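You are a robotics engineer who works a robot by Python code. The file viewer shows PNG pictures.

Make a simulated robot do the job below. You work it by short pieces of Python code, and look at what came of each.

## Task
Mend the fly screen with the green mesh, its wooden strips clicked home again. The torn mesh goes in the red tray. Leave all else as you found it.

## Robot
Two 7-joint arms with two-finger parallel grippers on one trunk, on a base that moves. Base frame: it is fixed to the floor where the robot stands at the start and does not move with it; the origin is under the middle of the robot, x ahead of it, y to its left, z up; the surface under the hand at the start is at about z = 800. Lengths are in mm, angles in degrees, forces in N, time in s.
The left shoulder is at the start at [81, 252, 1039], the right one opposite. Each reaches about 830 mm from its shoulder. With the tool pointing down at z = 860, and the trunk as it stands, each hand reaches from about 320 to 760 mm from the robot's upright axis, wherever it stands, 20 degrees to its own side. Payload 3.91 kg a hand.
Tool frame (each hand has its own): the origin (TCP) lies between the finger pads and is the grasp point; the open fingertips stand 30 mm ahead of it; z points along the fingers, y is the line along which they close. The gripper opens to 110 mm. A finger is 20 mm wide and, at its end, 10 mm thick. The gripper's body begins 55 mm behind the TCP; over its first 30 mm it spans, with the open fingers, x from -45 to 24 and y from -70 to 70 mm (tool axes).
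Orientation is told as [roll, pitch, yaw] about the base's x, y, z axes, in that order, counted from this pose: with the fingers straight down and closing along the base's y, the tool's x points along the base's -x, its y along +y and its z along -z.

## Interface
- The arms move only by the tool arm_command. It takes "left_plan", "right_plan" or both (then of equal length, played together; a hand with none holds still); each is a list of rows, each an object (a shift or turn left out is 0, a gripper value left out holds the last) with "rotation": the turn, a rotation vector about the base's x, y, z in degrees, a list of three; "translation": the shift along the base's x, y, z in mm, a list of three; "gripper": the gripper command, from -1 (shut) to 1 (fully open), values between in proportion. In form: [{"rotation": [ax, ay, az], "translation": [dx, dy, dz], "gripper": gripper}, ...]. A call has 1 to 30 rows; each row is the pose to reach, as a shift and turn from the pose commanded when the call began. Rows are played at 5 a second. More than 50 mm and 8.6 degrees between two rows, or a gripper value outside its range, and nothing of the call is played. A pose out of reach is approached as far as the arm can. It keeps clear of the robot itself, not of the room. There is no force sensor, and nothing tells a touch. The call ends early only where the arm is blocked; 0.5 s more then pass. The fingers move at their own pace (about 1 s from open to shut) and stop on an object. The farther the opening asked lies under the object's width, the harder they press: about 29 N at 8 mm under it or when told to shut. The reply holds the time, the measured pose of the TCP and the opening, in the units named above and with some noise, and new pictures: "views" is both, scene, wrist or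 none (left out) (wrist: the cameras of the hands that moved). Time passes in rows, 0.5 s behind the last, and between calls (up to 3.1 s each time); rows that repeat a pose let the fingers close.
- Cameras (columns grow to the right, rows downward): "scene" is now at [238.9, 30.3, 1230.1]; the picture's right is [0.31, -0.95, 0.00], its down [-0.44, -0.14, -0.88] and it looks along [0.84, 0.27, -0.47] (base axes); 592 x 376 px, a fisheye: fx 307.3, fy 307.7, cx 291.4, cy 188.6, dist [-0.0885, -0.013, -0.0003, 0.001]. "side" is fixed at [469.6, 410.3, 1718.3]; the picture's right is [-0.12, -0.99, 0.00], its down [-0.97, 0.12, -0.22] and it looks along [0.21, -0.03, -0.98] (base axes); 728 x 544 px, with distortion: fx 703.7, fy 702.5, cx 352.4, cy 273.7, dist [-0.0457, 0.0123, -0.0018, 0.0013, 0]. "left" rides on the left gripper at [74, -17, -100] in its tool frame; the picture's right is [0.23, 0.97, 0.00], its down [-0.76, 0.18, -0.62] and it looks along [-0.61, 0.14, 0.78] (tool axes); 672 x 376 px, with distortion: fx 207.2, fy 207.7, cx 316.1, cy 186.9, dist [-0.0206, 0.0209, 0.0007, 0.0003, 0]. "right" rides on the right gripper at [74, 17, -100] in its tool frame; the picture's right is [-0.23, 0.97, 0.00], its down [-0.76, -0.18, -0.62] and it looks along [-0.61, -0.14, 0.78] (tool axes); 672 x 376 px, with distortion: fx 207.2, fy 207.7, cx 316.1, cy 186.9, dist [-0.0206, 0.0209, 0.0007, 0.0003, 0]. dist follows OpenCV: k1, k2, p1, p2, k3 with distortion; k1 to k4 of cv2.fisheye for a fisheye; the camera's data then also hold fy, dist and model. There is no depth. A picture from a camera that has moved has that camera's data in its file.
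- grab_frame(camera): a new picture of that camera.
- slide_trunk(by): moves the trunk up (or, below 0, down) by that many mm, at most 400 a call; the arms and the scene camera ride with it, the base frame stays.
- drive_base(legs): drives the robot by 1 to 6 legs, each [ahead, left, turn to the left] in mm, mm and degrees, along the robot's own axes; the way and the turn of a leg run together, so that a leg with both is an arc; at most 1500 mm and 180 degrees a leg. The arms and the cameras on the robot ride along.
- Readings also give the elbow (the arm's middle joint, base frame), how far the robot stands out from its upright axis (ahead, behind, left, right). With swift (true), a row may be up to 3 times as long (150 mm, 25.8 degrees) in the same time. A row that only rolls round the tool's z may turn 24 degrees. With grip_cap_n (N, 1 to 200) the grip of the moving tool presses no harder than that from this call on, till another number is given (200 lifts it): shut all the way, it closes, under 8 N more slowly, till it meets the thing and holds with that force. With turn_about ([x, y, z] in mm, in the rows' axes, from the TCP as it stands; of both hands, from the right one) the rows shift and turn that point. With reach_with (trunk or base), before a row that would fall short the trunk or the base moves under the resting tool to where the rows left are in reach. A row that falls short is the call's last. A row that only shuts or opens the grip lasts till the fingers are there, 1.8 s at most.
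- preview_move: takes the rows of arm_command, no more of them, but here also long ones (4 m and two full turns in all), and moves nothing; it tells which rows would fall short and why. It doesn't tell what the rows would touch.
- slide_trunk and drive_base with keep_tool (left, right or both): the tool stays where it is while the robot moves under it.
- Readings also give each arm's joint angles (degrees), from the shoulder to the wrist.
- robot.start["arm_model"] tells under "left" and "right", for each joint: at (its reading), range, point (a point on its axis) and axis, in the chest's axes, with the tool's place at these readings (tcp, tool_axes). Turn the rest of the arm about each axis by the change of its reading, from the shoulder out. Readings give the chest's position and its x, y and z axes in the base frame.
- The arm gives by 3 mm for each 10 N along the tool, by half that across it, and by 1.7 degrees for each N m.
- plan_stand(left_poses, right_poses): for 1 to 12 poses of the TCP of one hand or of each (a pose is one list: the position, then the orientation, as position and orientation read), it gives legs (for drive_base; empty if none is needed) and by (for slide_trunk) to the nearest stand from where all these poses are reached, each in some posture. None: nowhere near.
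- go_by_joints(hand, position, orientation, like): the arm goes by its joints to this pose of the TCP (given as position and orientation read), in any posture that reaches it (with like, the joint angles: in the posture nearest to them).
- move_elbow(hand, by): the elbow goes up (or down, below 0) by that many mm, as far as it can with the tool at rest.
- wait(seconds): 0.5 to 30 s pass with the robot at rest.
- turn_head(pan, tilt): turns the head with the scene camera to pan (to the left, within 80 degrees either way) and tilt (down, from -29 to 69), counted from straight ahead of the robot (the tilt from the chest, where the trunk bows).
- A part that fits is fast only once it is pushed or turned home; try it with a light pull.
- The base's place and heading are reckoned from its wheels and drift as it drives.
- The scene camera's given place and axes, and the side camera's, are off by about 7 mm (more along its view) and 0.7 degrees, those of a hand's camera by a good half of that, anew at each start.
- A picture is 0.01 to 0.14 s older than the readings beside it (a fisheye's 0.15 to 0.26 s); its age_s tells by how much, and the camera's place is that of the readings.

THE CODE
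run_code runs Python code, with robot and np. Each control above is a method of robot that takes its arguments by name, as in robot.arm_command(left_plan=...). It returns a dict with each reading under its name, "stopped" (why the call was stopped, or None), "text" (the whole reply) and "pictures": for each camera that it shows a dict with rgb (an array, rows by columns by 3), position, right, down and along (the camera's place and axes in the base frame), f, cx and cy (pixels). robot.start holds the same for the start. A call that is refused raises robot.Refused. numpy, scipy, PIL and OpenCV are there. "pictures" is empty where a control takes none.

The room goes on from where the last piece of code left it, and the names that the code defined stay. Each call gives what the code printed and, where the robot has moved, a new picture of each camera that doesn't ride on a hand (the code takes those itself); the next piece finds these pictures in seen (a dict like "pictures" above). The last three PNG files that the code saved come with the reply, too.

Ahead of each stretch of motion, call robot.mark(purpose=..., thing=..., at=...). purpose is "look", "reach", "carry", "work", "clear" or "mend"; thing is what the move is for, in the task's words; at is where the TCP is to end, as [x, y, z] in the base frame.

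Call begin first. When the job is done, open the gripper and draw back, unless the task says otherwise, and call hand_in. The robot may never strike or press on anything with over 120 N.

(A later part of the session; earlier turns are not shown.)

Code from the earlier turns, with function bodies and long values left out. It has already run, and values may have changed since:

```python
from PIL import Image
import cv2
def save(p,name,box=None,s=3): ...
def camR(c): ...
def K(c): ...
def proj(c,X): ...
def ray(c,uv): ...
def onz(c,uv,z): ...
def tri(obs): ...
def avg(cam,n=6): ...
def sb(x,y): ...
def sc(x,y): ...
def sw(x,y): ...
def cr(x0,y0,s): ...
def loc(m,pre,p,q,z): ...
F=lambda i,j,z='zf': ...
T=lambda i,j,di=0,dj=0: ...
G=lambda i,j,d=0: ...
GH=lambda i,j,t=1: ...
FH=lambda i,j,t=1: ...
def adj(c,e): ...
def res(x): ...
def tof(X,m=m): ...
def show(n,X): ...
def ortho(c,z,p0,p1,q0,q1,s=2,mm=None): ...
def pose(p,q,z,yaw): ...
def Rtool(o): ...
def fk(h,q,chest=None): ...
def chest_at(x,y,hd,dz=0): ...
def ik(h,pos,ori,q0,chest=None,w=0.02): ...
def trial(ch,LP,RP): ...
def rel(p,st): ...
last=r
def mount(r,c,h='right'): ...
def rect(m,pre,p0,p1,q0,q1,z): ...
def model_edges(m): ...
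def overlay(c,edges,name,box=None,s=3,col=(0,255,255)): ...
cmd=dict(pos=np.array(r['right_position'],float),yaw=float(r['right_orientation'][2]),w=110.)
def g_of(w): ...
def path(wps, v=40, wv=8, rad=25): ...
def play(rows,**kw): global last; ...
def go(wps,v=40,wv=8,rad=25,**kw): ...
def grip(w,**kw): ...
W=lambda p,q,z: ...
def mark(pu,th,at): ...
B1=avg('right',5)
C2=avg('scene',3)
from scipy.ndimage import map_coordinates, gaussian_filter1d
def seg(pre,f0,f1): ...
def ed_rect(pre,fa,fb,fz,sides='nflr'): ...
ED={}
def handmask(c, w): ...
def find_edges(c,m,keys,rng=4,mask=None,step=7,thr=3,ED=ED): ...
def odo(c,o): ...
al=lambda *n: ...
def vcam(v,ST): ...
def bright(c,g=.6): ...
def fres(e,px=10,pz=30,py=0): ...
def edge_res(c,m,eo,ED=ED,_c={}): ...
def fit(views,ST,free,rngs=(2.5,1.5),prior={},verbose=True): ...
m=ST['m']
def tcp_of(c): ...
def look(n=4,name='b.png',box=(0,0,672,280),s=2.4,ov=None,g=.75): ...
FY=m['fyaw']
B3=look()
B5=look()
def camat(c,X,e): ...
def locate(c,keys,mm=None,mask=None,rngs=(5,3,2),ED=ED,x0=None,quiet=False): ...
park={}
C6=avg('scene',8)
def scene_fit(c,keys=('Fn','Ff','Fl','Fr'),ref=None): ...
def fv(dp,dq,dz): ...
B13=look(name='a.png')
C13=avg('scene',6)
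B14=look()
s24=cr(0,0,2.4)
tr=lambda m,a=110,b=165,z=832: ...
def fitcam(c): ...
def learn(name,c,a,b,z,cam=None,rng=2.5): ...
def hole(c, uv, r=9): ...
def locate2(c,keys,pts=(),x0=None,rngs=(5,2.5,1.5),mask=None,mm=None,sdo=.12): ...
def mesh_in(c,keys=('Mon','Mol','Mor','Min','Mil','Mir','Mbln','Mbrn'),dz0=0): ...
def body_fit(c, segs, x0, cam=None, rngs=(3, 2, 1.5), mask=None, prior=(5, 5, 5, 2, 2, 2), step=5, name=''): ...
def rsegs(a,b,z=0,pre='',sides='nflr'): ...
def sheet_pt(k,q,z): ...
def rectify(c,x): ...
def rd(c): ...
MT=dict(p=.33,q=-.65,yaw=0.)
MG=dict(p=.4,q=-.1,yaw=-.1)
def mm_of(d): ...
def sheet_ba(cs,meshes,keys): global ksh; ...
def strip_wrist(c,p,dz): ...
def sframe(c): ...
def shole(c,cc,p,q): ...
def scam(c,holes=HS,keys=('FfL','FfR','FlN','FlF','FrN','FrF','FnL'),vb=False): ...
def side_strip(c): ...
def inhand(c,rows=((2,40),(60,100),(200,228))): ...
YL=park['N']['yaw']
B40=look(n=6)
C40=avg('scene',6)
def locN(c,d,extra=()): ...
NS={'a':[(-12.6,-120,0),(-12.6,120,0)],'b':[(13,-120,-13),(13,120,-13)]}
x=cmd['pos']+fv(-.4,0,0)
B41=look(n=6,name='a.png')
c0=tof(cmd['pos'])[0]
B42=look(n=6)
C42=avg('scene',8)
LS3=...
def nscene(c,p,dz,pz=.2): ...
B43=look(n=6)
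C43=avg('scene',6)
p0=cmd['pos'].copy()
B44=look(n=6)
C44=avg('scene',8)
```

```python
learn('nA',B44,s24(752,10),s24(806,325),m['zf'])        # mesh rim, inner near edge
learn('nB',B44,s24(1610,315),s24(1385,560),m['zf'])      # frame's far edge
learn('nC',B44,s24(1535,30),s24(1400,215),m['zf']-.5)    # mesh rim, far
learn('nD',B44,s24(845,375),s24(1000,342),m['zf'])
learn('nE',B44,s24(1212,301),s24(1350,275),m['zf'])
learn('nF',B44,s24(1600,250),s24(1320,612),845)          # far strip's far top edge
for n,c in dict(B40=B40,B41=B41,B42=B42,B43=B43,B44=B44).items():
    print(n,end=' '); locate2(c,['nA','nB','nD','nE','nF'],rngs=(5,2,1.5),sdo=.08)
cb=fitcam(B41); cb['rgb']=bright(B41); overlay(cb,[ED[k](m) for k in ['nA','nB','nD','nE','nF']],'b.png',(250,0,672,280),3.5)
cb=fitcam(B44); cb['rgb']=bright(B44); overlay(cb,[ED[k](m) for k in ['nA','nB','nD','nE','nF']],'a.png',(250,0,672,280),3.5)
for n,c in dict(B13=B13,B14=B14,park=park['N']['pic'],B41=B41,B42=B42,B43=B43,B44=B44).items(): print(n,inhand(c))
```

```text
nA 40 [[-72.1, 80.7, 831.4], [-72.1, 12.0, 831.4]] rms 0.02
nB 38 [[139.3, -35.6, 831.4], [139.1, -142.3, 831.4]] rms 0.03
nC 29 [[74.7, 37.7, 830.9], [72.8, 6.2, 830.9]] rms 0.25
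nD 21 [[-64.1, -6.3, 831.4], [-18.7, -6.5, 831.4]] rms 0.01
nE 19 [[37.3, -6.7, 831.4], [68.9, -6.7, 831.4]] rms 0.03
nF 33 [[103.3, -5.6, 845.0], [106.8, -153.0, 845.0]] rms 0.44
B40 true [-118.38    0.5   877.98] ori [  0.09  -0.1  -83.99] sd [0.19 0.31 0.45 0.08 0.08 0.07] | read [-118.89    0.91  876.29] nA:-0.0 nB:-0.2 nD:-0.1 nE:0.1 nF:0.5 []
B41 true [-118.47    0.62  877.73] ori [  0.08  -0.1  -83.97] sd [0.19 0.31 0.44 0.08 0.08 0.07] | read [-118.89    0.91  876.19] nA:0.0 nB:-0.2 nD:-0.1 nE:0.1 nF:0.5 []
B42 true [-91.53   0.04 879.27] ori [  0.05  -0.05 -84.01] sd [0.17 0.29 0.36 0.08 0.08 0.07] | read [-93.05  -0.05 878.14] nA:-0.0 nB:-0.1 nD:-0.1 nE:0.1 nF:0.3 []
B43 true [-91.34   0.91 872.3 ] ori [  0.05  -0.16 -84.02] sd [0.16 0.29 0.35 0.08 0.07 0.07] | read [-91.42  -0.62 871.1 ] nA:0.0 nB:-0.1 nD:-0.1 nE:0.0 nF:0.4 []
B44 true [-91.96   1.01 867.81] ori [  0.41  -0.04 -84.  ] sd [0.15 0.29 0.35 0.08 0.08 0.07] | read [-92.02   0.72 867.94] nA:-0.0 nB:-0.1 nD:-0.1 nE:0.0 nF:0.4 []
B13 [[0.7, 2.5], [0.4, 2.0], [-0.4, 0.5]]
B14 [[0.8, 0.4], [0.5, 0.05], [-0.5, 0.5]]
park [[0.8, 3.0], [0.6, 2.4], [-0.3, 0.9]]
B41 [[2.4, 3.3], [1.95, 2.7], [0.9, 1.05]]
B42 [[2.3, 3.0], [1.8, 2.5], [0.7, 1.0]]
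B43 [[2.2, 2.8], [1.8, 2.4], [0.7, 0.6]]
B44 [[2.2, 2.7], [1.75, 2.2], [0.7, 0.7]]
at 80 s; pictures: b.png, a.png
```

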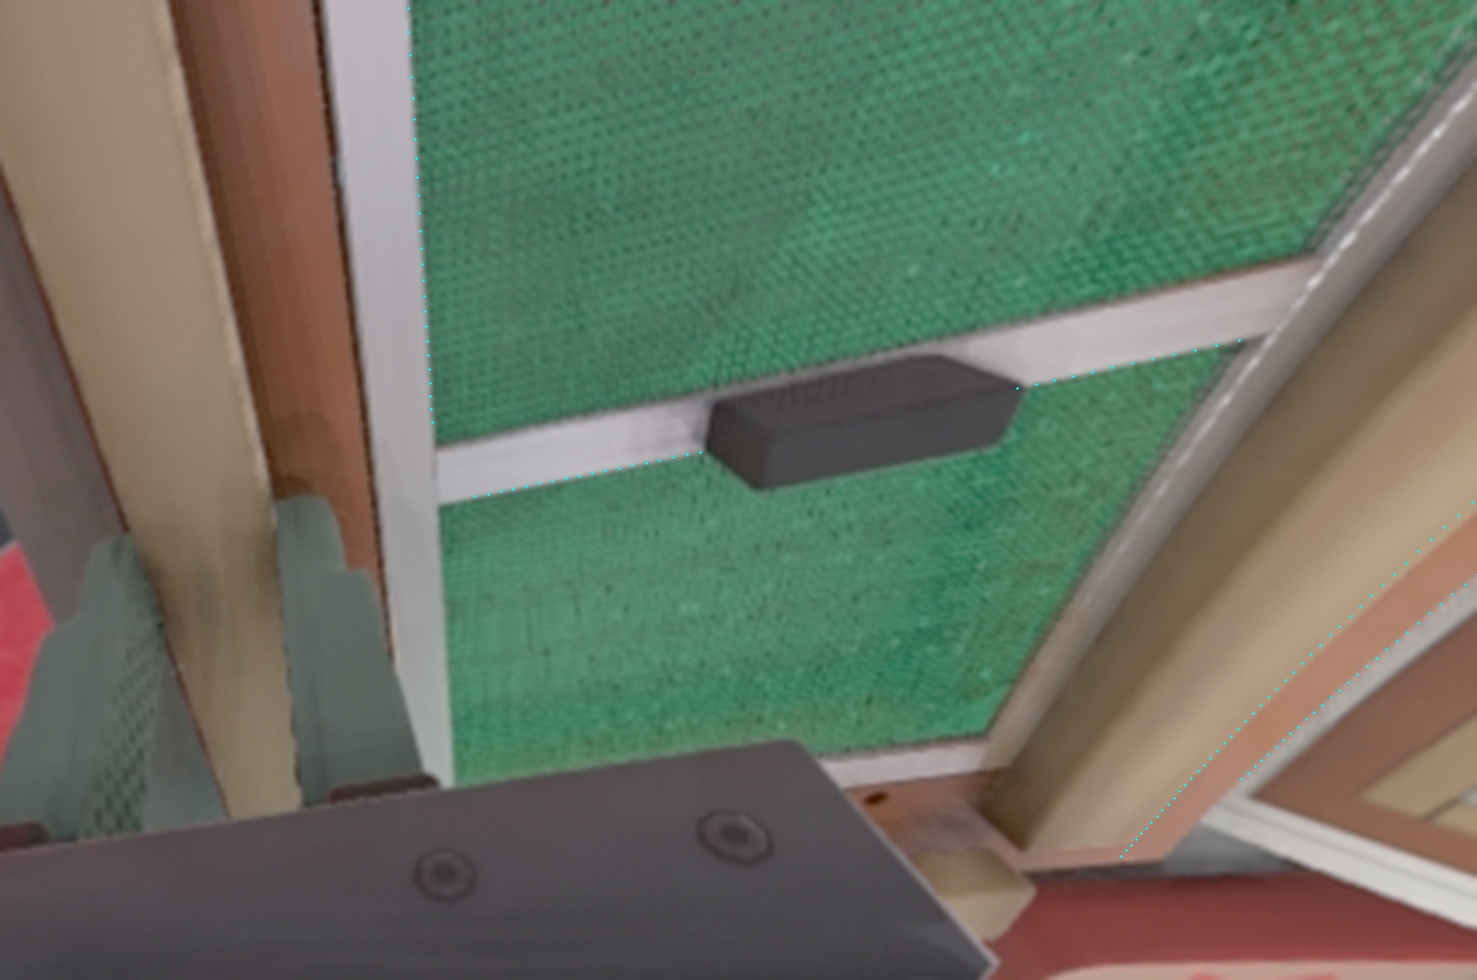

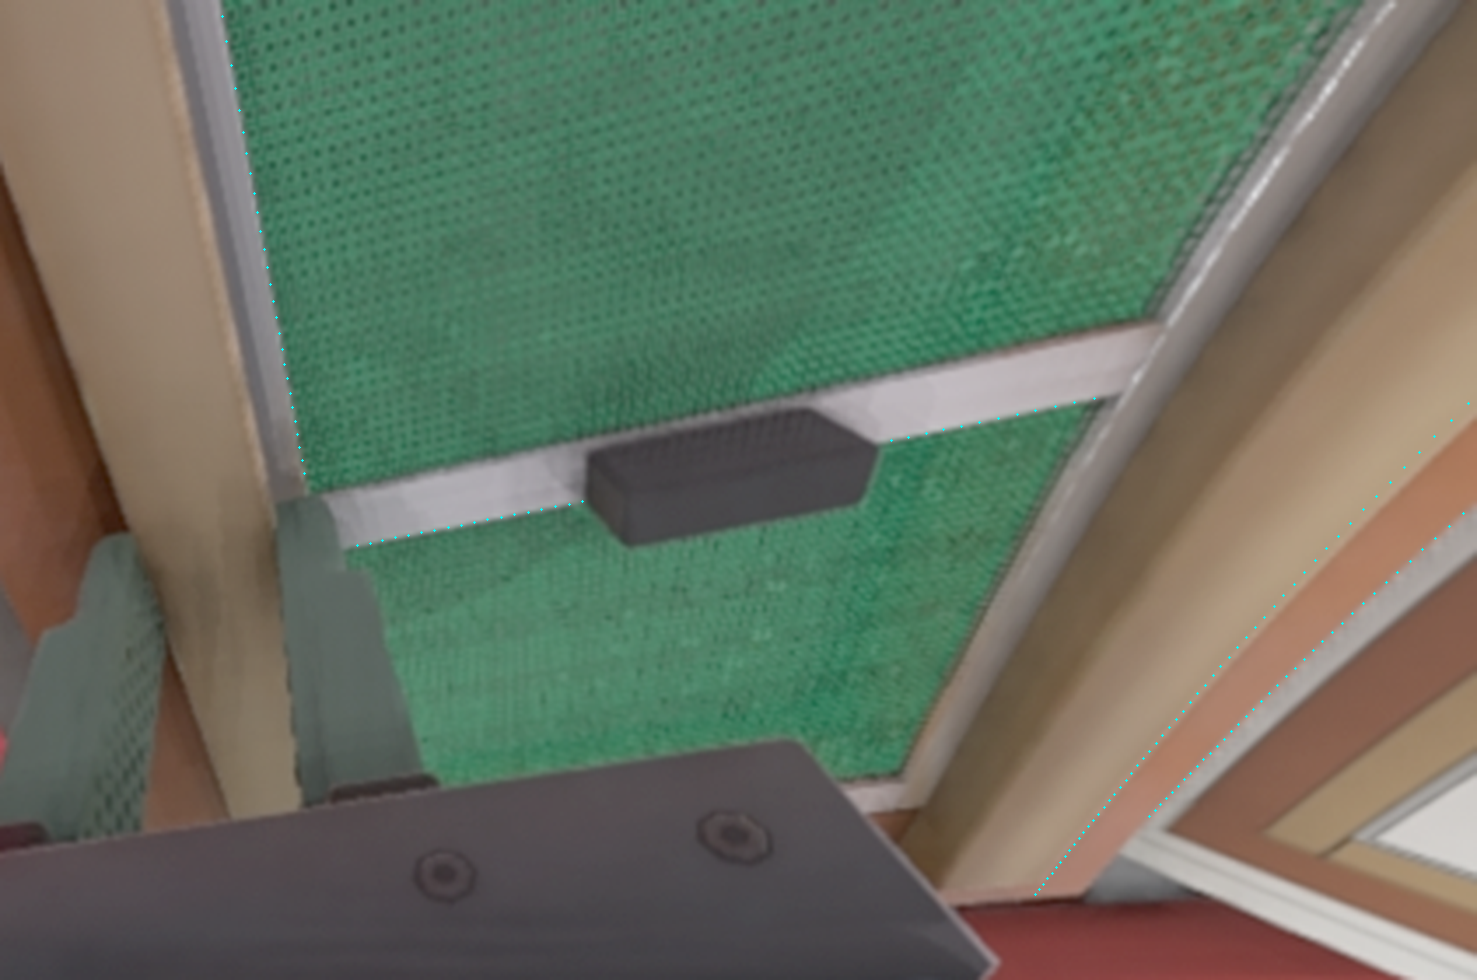

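```python
c0=tof(cmd['pos'])[0]
play([np.r_[cmd['pos']+[0,0,z-c0[2]],YL,10] for z in (863.5,867.8,869.6)])
B45=look(n=6); locate2(B45,['nA','nB','nD','nE'],rngs=(5,2,1.5),sdo=.08); locate2(B44,['nA','nB','nD','nE'],rngs=(5,2,1.5),sdo=.08);
```

```text
t 80.3 cmd [-93.8   0.  869.6] meas-cmd [-0.2  1.3 -2.9] ori [0.3, -0.2, -84.1] yaw -83.92 w 25.1 stopped None
cam tcp [-92.01   0.77 867.88] -cmd [ 1.67  0.93 -1.72] ori [  0.33  -0.06 -84.  ]
true [-91.9    1.04 867.87] ori [  0.34  -0.06 -84.01] sd [0.15 0.29 0.38 0.08 0.08 0.07] | read [-92.01   0.77 867.88] nA:0.0 nB:0.0 nD:-0.1 nE:0.1 []
true [-91.95   1.04 867.91] ori [  0.4   -0.04 -84.  ] sd [0.15 0.29 0.37 0.08 0.08 0.07] | read [-92.02   0.72 867.94] nA:0.0 nB:0.0 nD:-0.1 nE:0.0 []
at 80 s; pictures: scene, side, b.png
```

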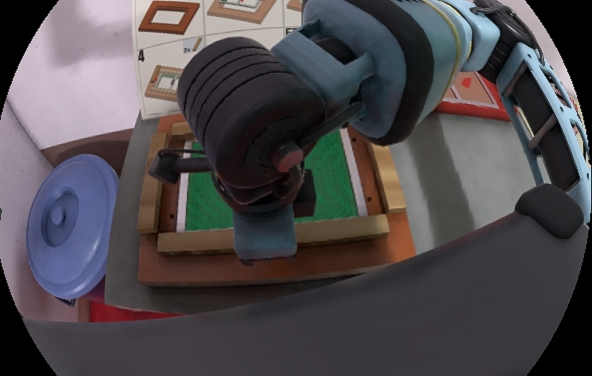

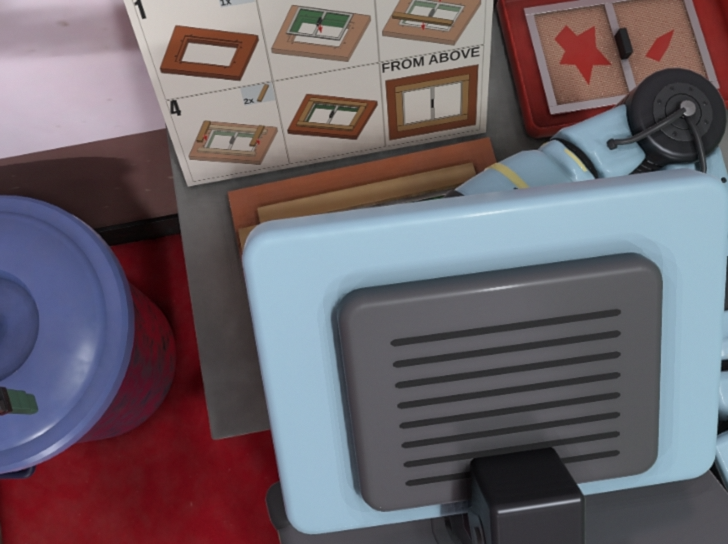

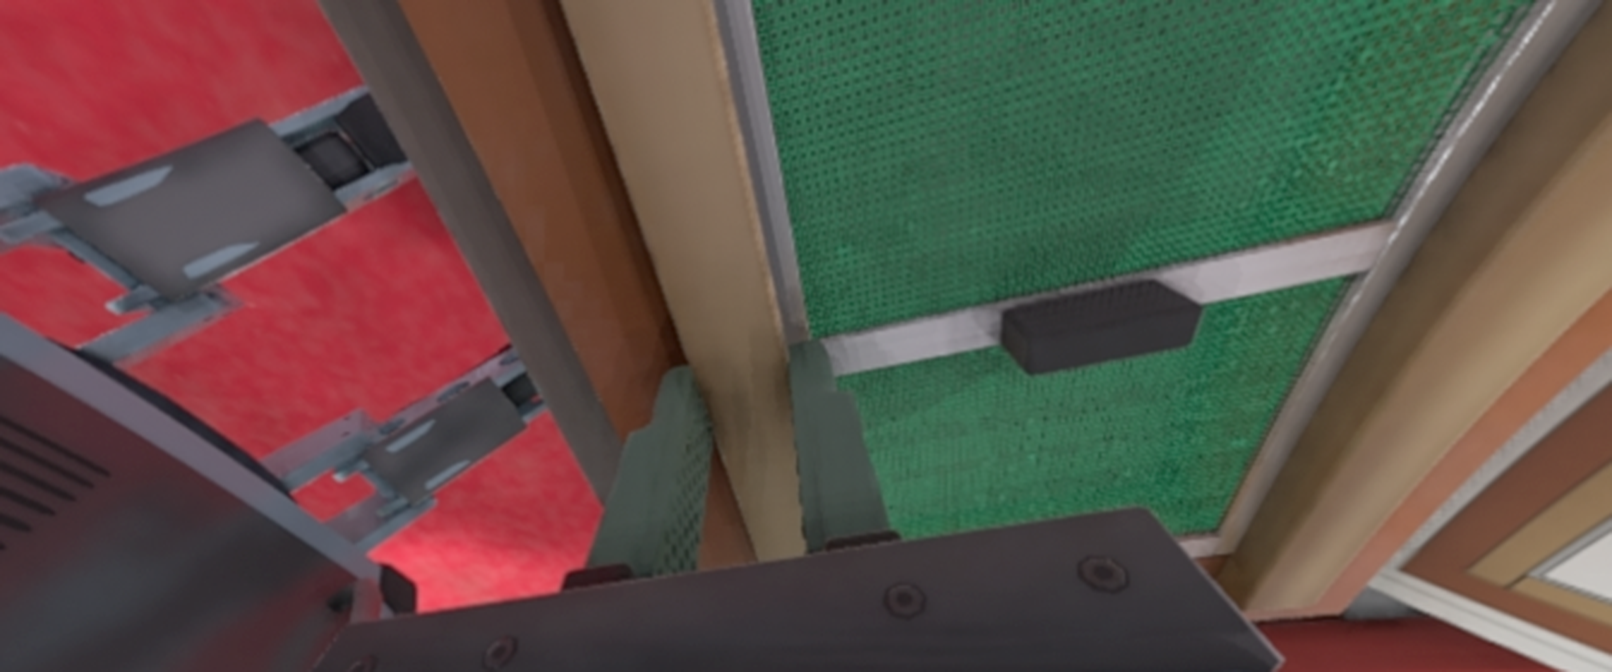

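```python
mark('clear','near long wooden strip',W(-92,0,903))
grip(44)
B46=look(n=6,name='a.png'); locate2(B46,['nA','nB','nD','nE'],rngs=(5,2,1.5),sdo=.08)
up=B46['fit'][2]-B45['fit'][2]; print('sprang up',up)
if up>.4:
    mark('reach','left short wooden strip',W(0,161,876))
    go([(W(-93.8,0,904),YL,44),(W(-88,8,906),YL+4,44),(W(-2,159.5,906),FY,44),(W(-2,159.5,877),FY,44)],v=45,wv=8.2,rad=18)
    B47=look(n=6); C47=avg('scene',8)
```

```text
t 80.9 cmd [-93.8   0.  869.6] meas-cmd [ 0.7  1.5 -0.9] ori [-0.2, -0.1, -84.1] yaw -83.92 w 44.2 stopped None
cam tcp [-92.81   0.84 867.44] -cmd [ 0.87  0.92 -2.16] ori [ -0.13   0.15 -84.04]
true [-91.4   -0.48 865.06] ori [ -0.14   0.14 -84.05] sd [0.15 0.33 0.41 0.08 0.08 0.07] | read [-92.81   0.84 867.44] nA:-0.0 nB:0.0 nD:-0.1 nE:0.1 []
sprang up -2.8109072478350754
at 81 s; pictures: scene, side, a.png
```

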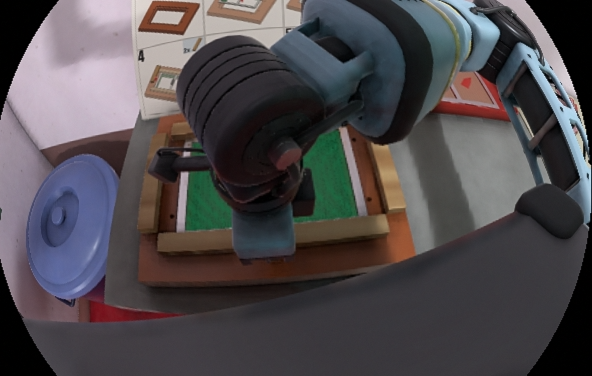

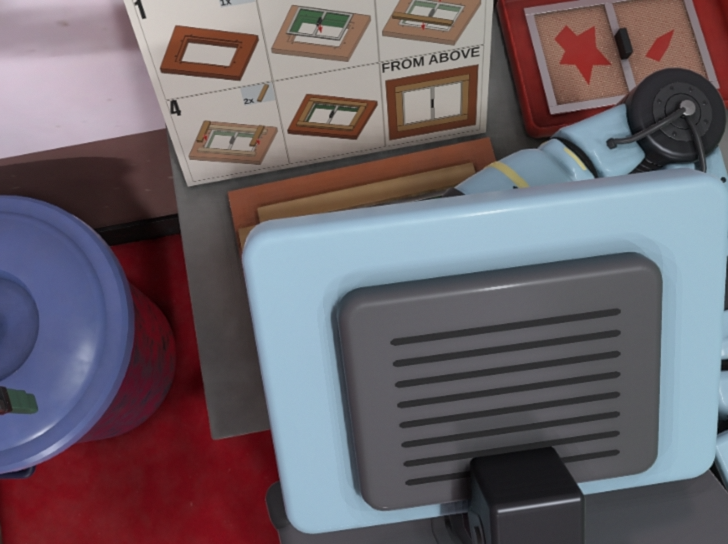

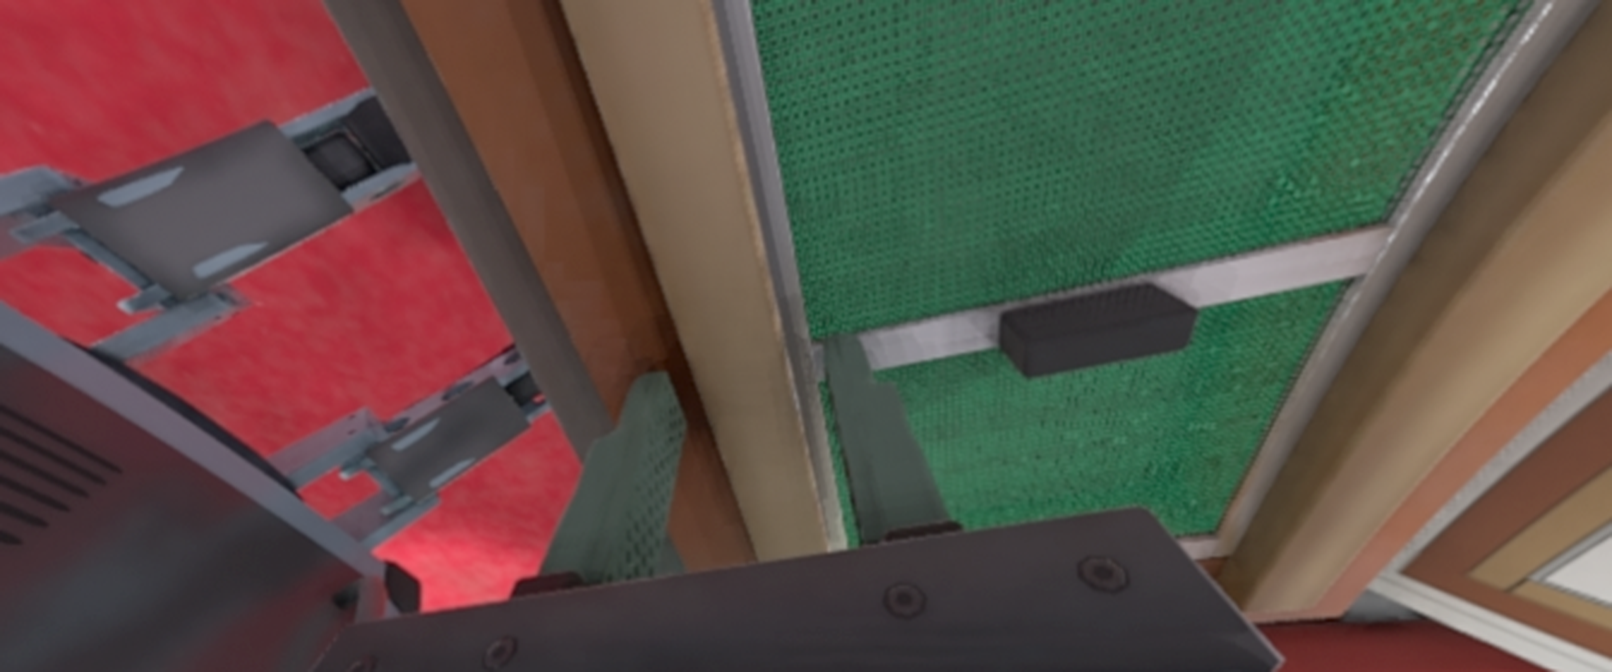

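```python
learn('nG',B45,s24(403,8),s24(590,385),m['zf'])    # frame's near edge
learn('nH',B45,s24(322,8),s24(560,420),800)        # table's edge
learn('nI',B45,s24(563,8),s24(672,320),845)        # strip, near edge
learn('nJ',B45,s24(1040,373),s24(1185,346),851)    # handle top
learn('nK',B45,s24(1590,262),s24(1345,575),845)
KN=['nA','nB','nD','nE','nG','nH','nJ','nK']
for n,c in dict(B43=B43,B44=B44,B45=B45,B46=B46).items():
    print(n,end=' '); locate2(c,KN,rngs=(3,2,1.5),sdo=.1,x0=np.r_[B45['fit'][:2],B45['fit'][2]+(4.5 if n=='B43' else 0),c['ori']])
for c in (B13,B44,B45,B46): body_fit(c,NS,[-92,0,845.6,0,0,0],prior=(5,.01,3,.05,.01,2),name='wrist')
print(inhand(B45),inhand(B46))
C46=avg('scene',10); nscene(C46,-92,0); nscene(C46,-92,0,3)
g=lambda c:cv2.cvtColor(bright(c),cv2.COLOR_RGB2GRAY)[:280]
save(np.dstack([g(B45),g(B46),g(B46)]),'a.png',None,2.4)
```

```text
nG 52 [[-140.1, 96.1, 831.4], [-140.3, 7.7, 831.4]] rms 0.05
nH 57 [[-175.2, 105.2, 800.0], [-178.1, -20.2, 800.0]] rms 0.17
nI 41 [[-105.2, 87.9, 845.0], [-105.4, 27.4, 845.0]] rms 0.02
nJ 19 [[-15.8, -5.9, 851.0], [18.5, -5.8, 851.0]] rms 0.02
nK 48 [[106.0, -7.8, 845.0], [106.1, -127.3, 845.0]] rms 0.02
B43 true [-91.32   0.87 872.23] ori [  0.08  -0.16 -84.02] sd [0.15 0.24 0.16 0.06 0.08 0.08] | read [-91.42  -0.62 871.1 ] nA:0.1 nB:0.0 nD:-0.1 nE:-0.0 nG:0.0 nH:-0.1 nJ:0.1 nK:-0.1 []
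B44 true [-91.95   1.   867.85] ori [  0.41  -0.04 -84.  ] sd [0.15 0.23 0.15 0.06 0.08 0.08] | read [-92.02   0.72 867.94] nA:0.0 nB:-0.0 nD:-0.1 nE:0.0 nG:0.0 nH:0.0 nJ:0.0 nK:0.0 []
B45 true [-91.9    1.03 867.87] ori [  0.34  -0.06 -84.01] sd [0.15 0.23 0.15 0.06 0.08 0.08] | read [-92.01   0.77 867.88] nA:0.0 nB:0.0 nD:-0.1 nE:0.1 nG:0.0 nH:-0.0 nJ:-0.0 nK:-0.0 []
B46 true [-91.44   1.59 868.52] ori [ -0.18   0.18 -84.08] sd [0.16 0.26 0.17 0.06 0.09 0.08] | read [-92.81   0.84 867.44] nA:-0.1 nD:-0.1 nE:0.0 nG:0.1 nH:0.1 nJ:-0.0 nK:0.1 []
wrist [-92.09   0.   845.95  -0.    -0.    -0.12] sd [0.22 0.01 0.64 0.05 0.01 0.18] a:-0.0(30) b:-0.0(24)
wrist [-92.26   0.   846.55  -0.    -0.    -0.07] sd [0.22 0.01 0.68 0.05 0.01 0.17] a:-0.0(30) b:-0.0(24)
wrist [-92.24   0.   846.52  -0.    -0.    -0.07] sd [0.22 0.01 0.68 0.05 0.01 0.17] a:0.0(30) b:-0.0(24)
wrist [-92.25   0.   846.16  -0.    -0.    -0.02] sd [0.15 0.01 0.64 0.05 0.01 0.11] a:0.0(38) b:0.0(41)
[[2.2, 2.7], [1.8, 2.2], [0.7, 0.7]] [[2.2, 2.2], [1.8, 1.8], [0.8, 1.75]]
scene [-91.52   0.18 845.65   0.    -0.     0.1 ] sd [0.15 0.36 0.19 0.1  0.01 0.09] l:0.1(11) r:-0.2(11) f1:-0.9(38) f2:-0.8(36) n1:0.1(44) n2:0.2(39)
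scene [-91.78   0.15 846.39   0.    -0.     0.1 ] sd [0.3  0.34 0.73 0.1  0.01 0.08] l:-0.1(11) r:0.0(11) f1:-0.8(38) f2:-0.8(36) n1:0.1(44) n2:0.2(39)
at 81 s; pictures: a.png
```

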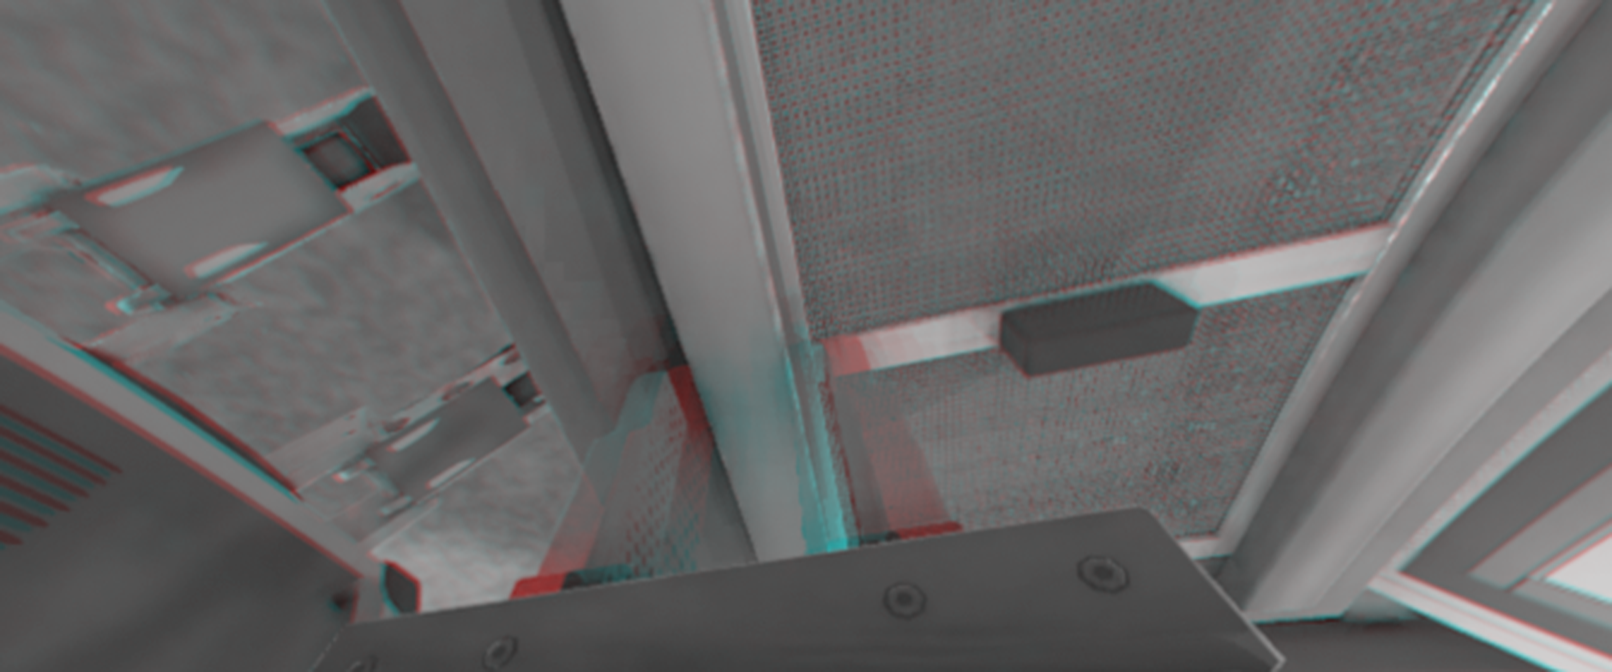

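```python
mark('reach','left short wooden strip',W(0,161,876))
go([(W(-93.8,0,904),YL,44),(W(-88,8,906),YL+4,44),(W(-2,159.5,906),FY,44),(W(-2,159.5,877),FY,44)],v=45,wv=8.2,rad=18)
B47=look(n=8); C47=avg('scene',8)
save(np.vstack([bright(park['L']['pic'])[:130,100:380],bright(B47)[:130,100:380]]),'a.png',None,5.5)
```

```text
t 84.7 cmd [ -2.  159.5 877. ] meas-cmd [ 0.8  2.7 -2.1] ori [0.1, 0.1, 5.6] yaw 5.83 w 44.2 stopped None
cam tcp [  0.37 160.76 877.13] -cmd [2.23 1.5  0.13] ori [-0.08  0.23  5.77]
at 85 s; pictures: scene, side, b.png, a.png
```

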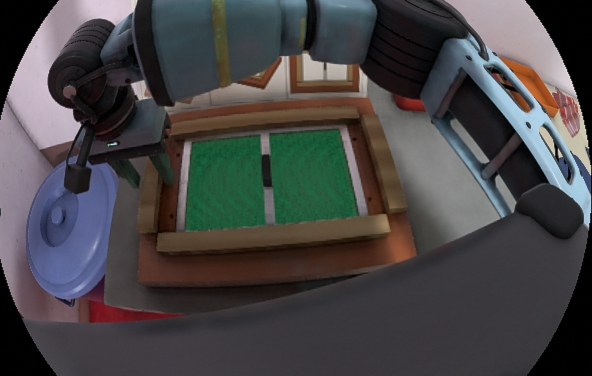

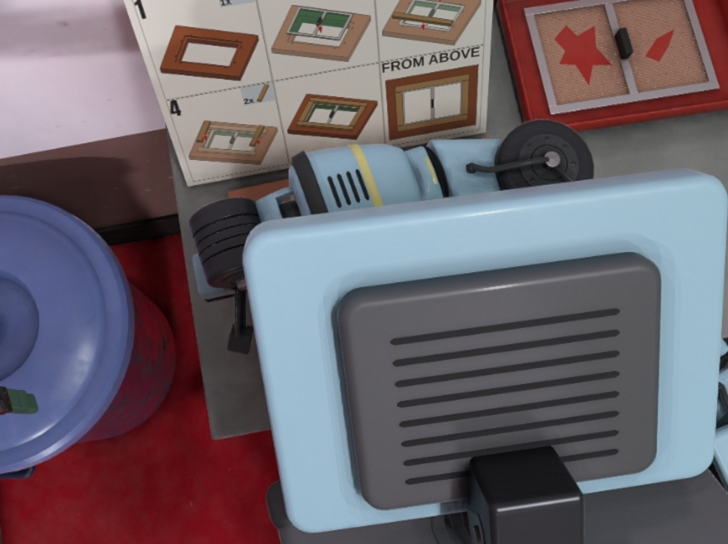

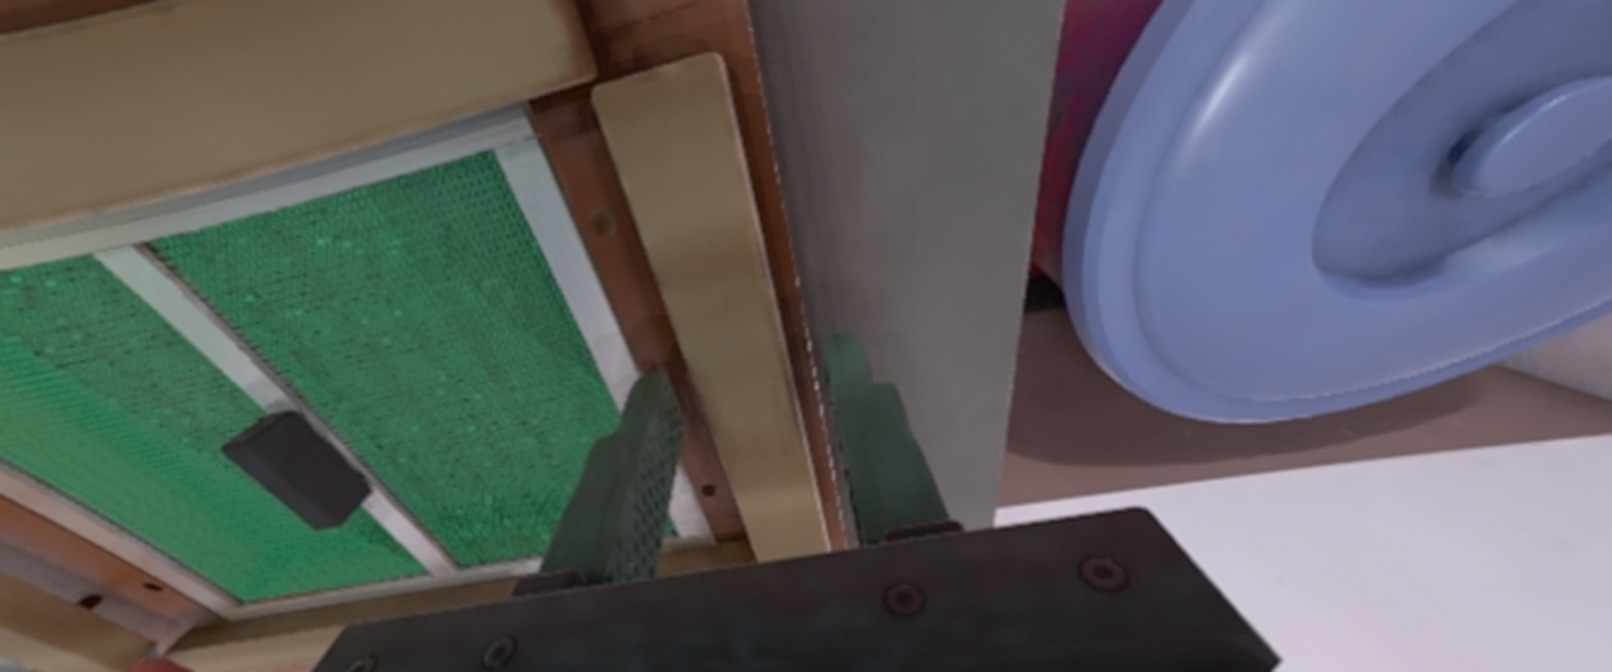

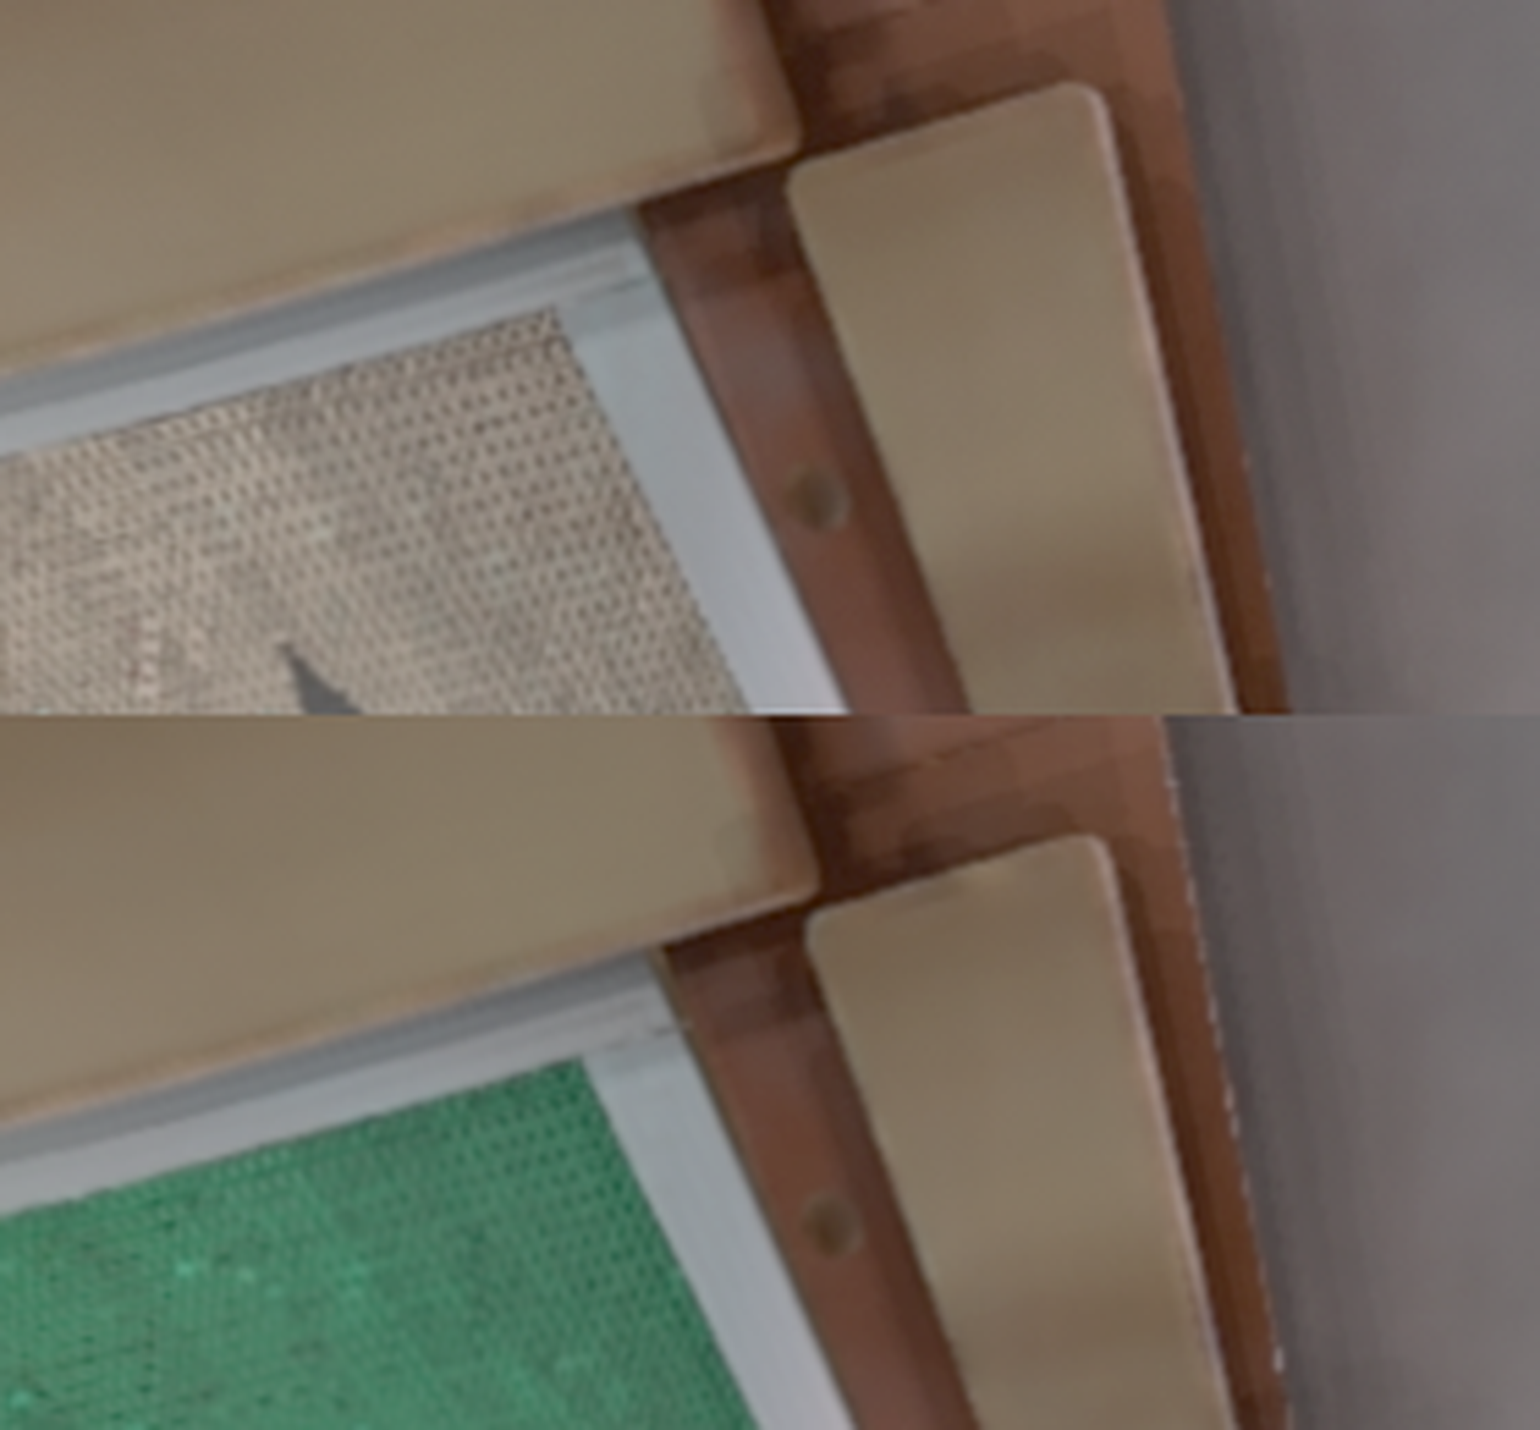

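```python
KL=['Fl','Min','Mil','Mol','Mbrn2','Mbrf2','Mir']
def hole2(c,p,q,r=None):
    cc=fitcam(c); u=proj(cc,W(p,q,m['zf']))[0]; rr=np.linalg.norm(proj(cc,W(p,q+3,m['zf']))[0]-u)
    return hole(c,u,rr+1)
def locL(c,d,holes=(),keys=KL):
    print(end='  '); locate2(c,keys,mm=mm_of(d),rngs=(4,2,1.5),sdo=.1)
    if holes: print('     holes',tof(onz(fitcam(c),[hole2(c,*h) for h in holes],m['zf']))[:,:2].round(2).tolist())
LH=[(-49.7,131.7),(49.7,131.7)]
for n,c,d,h in (('B3',B3,MT,()),('B5',B5,MT,LH[:1]),('park',park['L']['pic'],MT,LH[:1]),('open',park['L']['open'],MT,LH),('B47',B47,MG,LH)):
    print(n,end=''); locL(c,d,h,KL if n!='B3' else ['Fl','Min','Mbrn2','Mbrf2','Mir'])
def profile(c,z,axis,pos,span,along):
    # colour profile across an edge, on the plane z
    cc=fitcam(c) if 'fit' in c else c['cc']; img=bright(c,.75).astype(float); ss=np.arange(span[0],span[1],.05); out=0
    for t in np.linspace(*along,25):
        X=np.array([W(pos+s,t,z) if axis=='p' else W(t,pos+s,z) for s in ss[[0,-1]]]); X=np.linspace(X[0],X[1],len(ss)); uv=proj(cc,X)
        out=out+np.stack([map_coordinates(img[...,j],[uv[:,1],uv[:,0]],order=1,mode='constant',cval=np.nan) for j in range(3)],1)
    return pos+ss,out/25
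def edge_at(c,z,axis,pos,along,span=(-3,3),sig=6):
    s,pr=profile(c,z,axis,pos,span,along)
    if np.isnan(pr).any(): return np.nan
    g=np.linalg.norm(gaussian_filter1d(pr,sig,axis=0,order=1),axis=1); g=g**4; i=np.argmax(g); w=slice(max(0,i-12),i+13)
    return round(float((s[w]*g[w]).sum()/g[w].sum()),2)
for n,c in (('B1',B1),('B5',B5),('park',park['L']['pic']),('open',park['L']['open']),('B47',B47)):
    print(n,'near strip: outer',edge_at(c,845,'p',-105,(20,45),(-2.5,2.5)),'inner',edge_at(c,845,'p',-79,(20,45)),edge_at(c,845,'p',-79,(100,120)),edge_at(c,845,'p',-79,(128,142)),'end',edge_at(c,832,'q',145,(-88,-81)))
ims=[]
for c in (B5,B47):
    cc=fitcam(c); cc['rgb']=bright(c); ims.append(ortho(cc,845,-112,-60,0,155,8))
Image.fromarray(np.vstack(ims)).save('a.png')
ims=[]
for c in (C2,C6,C47):
    cc=scam(c,holes=[],keys=('FlN','FrN','FnL','FnM','FrF','FfR')); cc['rgb']=bright(c); ims.append(ortho(cc,845.6,-115,-70,-160,160,5))
    body_fit(c,LS3,[-92,0,845.6,0,0,0],cam=cc,prior=(5,5,3,.1,.01,2),step=1.5,name='scene',rngs=(2,1.5))
Image.fromarray(np.vstack(ims)).save('b.png')
```

```text
B3  true [  0.69 132.14 863.21] ori [ 0.28 -0.05  5.98] sd [0.15 0.15 0.27 0.08 0.09 0.07] | read [  1.11 133.38 862.36] Fl:-0.0 Min:0.0 Mbrn2:0.2 Mbrf2:0.2 Mir:-0.2 []
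B5  true [  1.98 161.49 883.36] ori [ 0.21 -0.06  5.94] sd [0.21 0.13 0.34 0.07 0.09 0.08] | read [  3.36 162.84 882.8 ] Fl:-0.0 Min:0.0 Mil:0.4 Mol:-0.2 Mbrn2:0.2 Mbrf2:-0.0 Mir:-0.3 []
     holes [[-48.74, 130.31]]
park  true [  1.66 160.08 873.83] ori [ 0.62 -0.15  5.93] sd [0.2  0.14 0.35 0.08 0.09 0.08] | read [  1.34 160.95 873.02] Fl:-0.6 Min:-0.0 Mil:0.7 Mol:0.1 Mbrn2:-0.1 Mbrf2:-0.0 Mir:-0.1 []
     holes [[-48.78, 130.3]]
open  true [  1.7  159.73 864.02] ori [0.12 0.15 5.93] sd [0.17 0.12 0.31 0.08 0.09 0.07] | read [  2.11 161.29 862.84] Fl:-0.5 Min:-0.0 Mil:0.8 Mol:0.2 Mbrn2:-0.0 Mbrf2:-0.1 Mir:-0.5 []
     holes [[-48.69, 130.83], [51.95, 128.47]]
B47  true [ -1.35 161.5  876.36] ori [-0.07  0.24  5.79] sd [0.2  0.11 0.32 0.07 0.09 0.07] | read [  0.37 160.76 877.13] Fl:0.0 Min:-0.0 Mil:0.2 Mol:-0.2 Mbrn2:0.1 Mbrf2:-0.1 Mir:-0.0 []
     holes [[-49.97, 131.52], [49.54, 129.81]]
B1 near strip: outer nan inner -78.23 -78.24 -78.29 end nan
B5 near strip: outer nan inner -78.67 -77.53 -77.35 end 143.8
park near strip: outer nan inner -78.67 -77.55 -77.44 end nan
open near strip: outer nan inner nan -77.51 -77.4 end nan
B47 near strip: outer nan inner -79.76 -78.69 -78.58 end 145.08
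scene [-91.69   0.29 845.54   0.    -0.     0.08] sd [0.3  0.34 0.72 0.1  0.01 0.08] l:-0.0(10) r:0.0(11) f1:0.0(38) f2:-0.0(36) n1:-0.0(43) n2:0.0(39)
scene [-91.79  -0.09 845.94   0.    -0.     0.08] sd [0.29 0.33 0.72 0.1  0.01 0.08] l:-0.0(10) r:-0.0(11) f1:0.0(38) f2:-0.0(35) n1:-0.0(43) n2:0.1(39)
scene [-91.86   0.22 846.49   0.    -0.     0.06] sd [0.29 0.33 0.69 0.1  0.01 0.08] l:-0.1(11) r:0.0(11) f1:-0.8(39) f2:-0.4(36) n1:0.1(44) n2:0.2(39)
at 85 s; pictures: a.png, b.png
```

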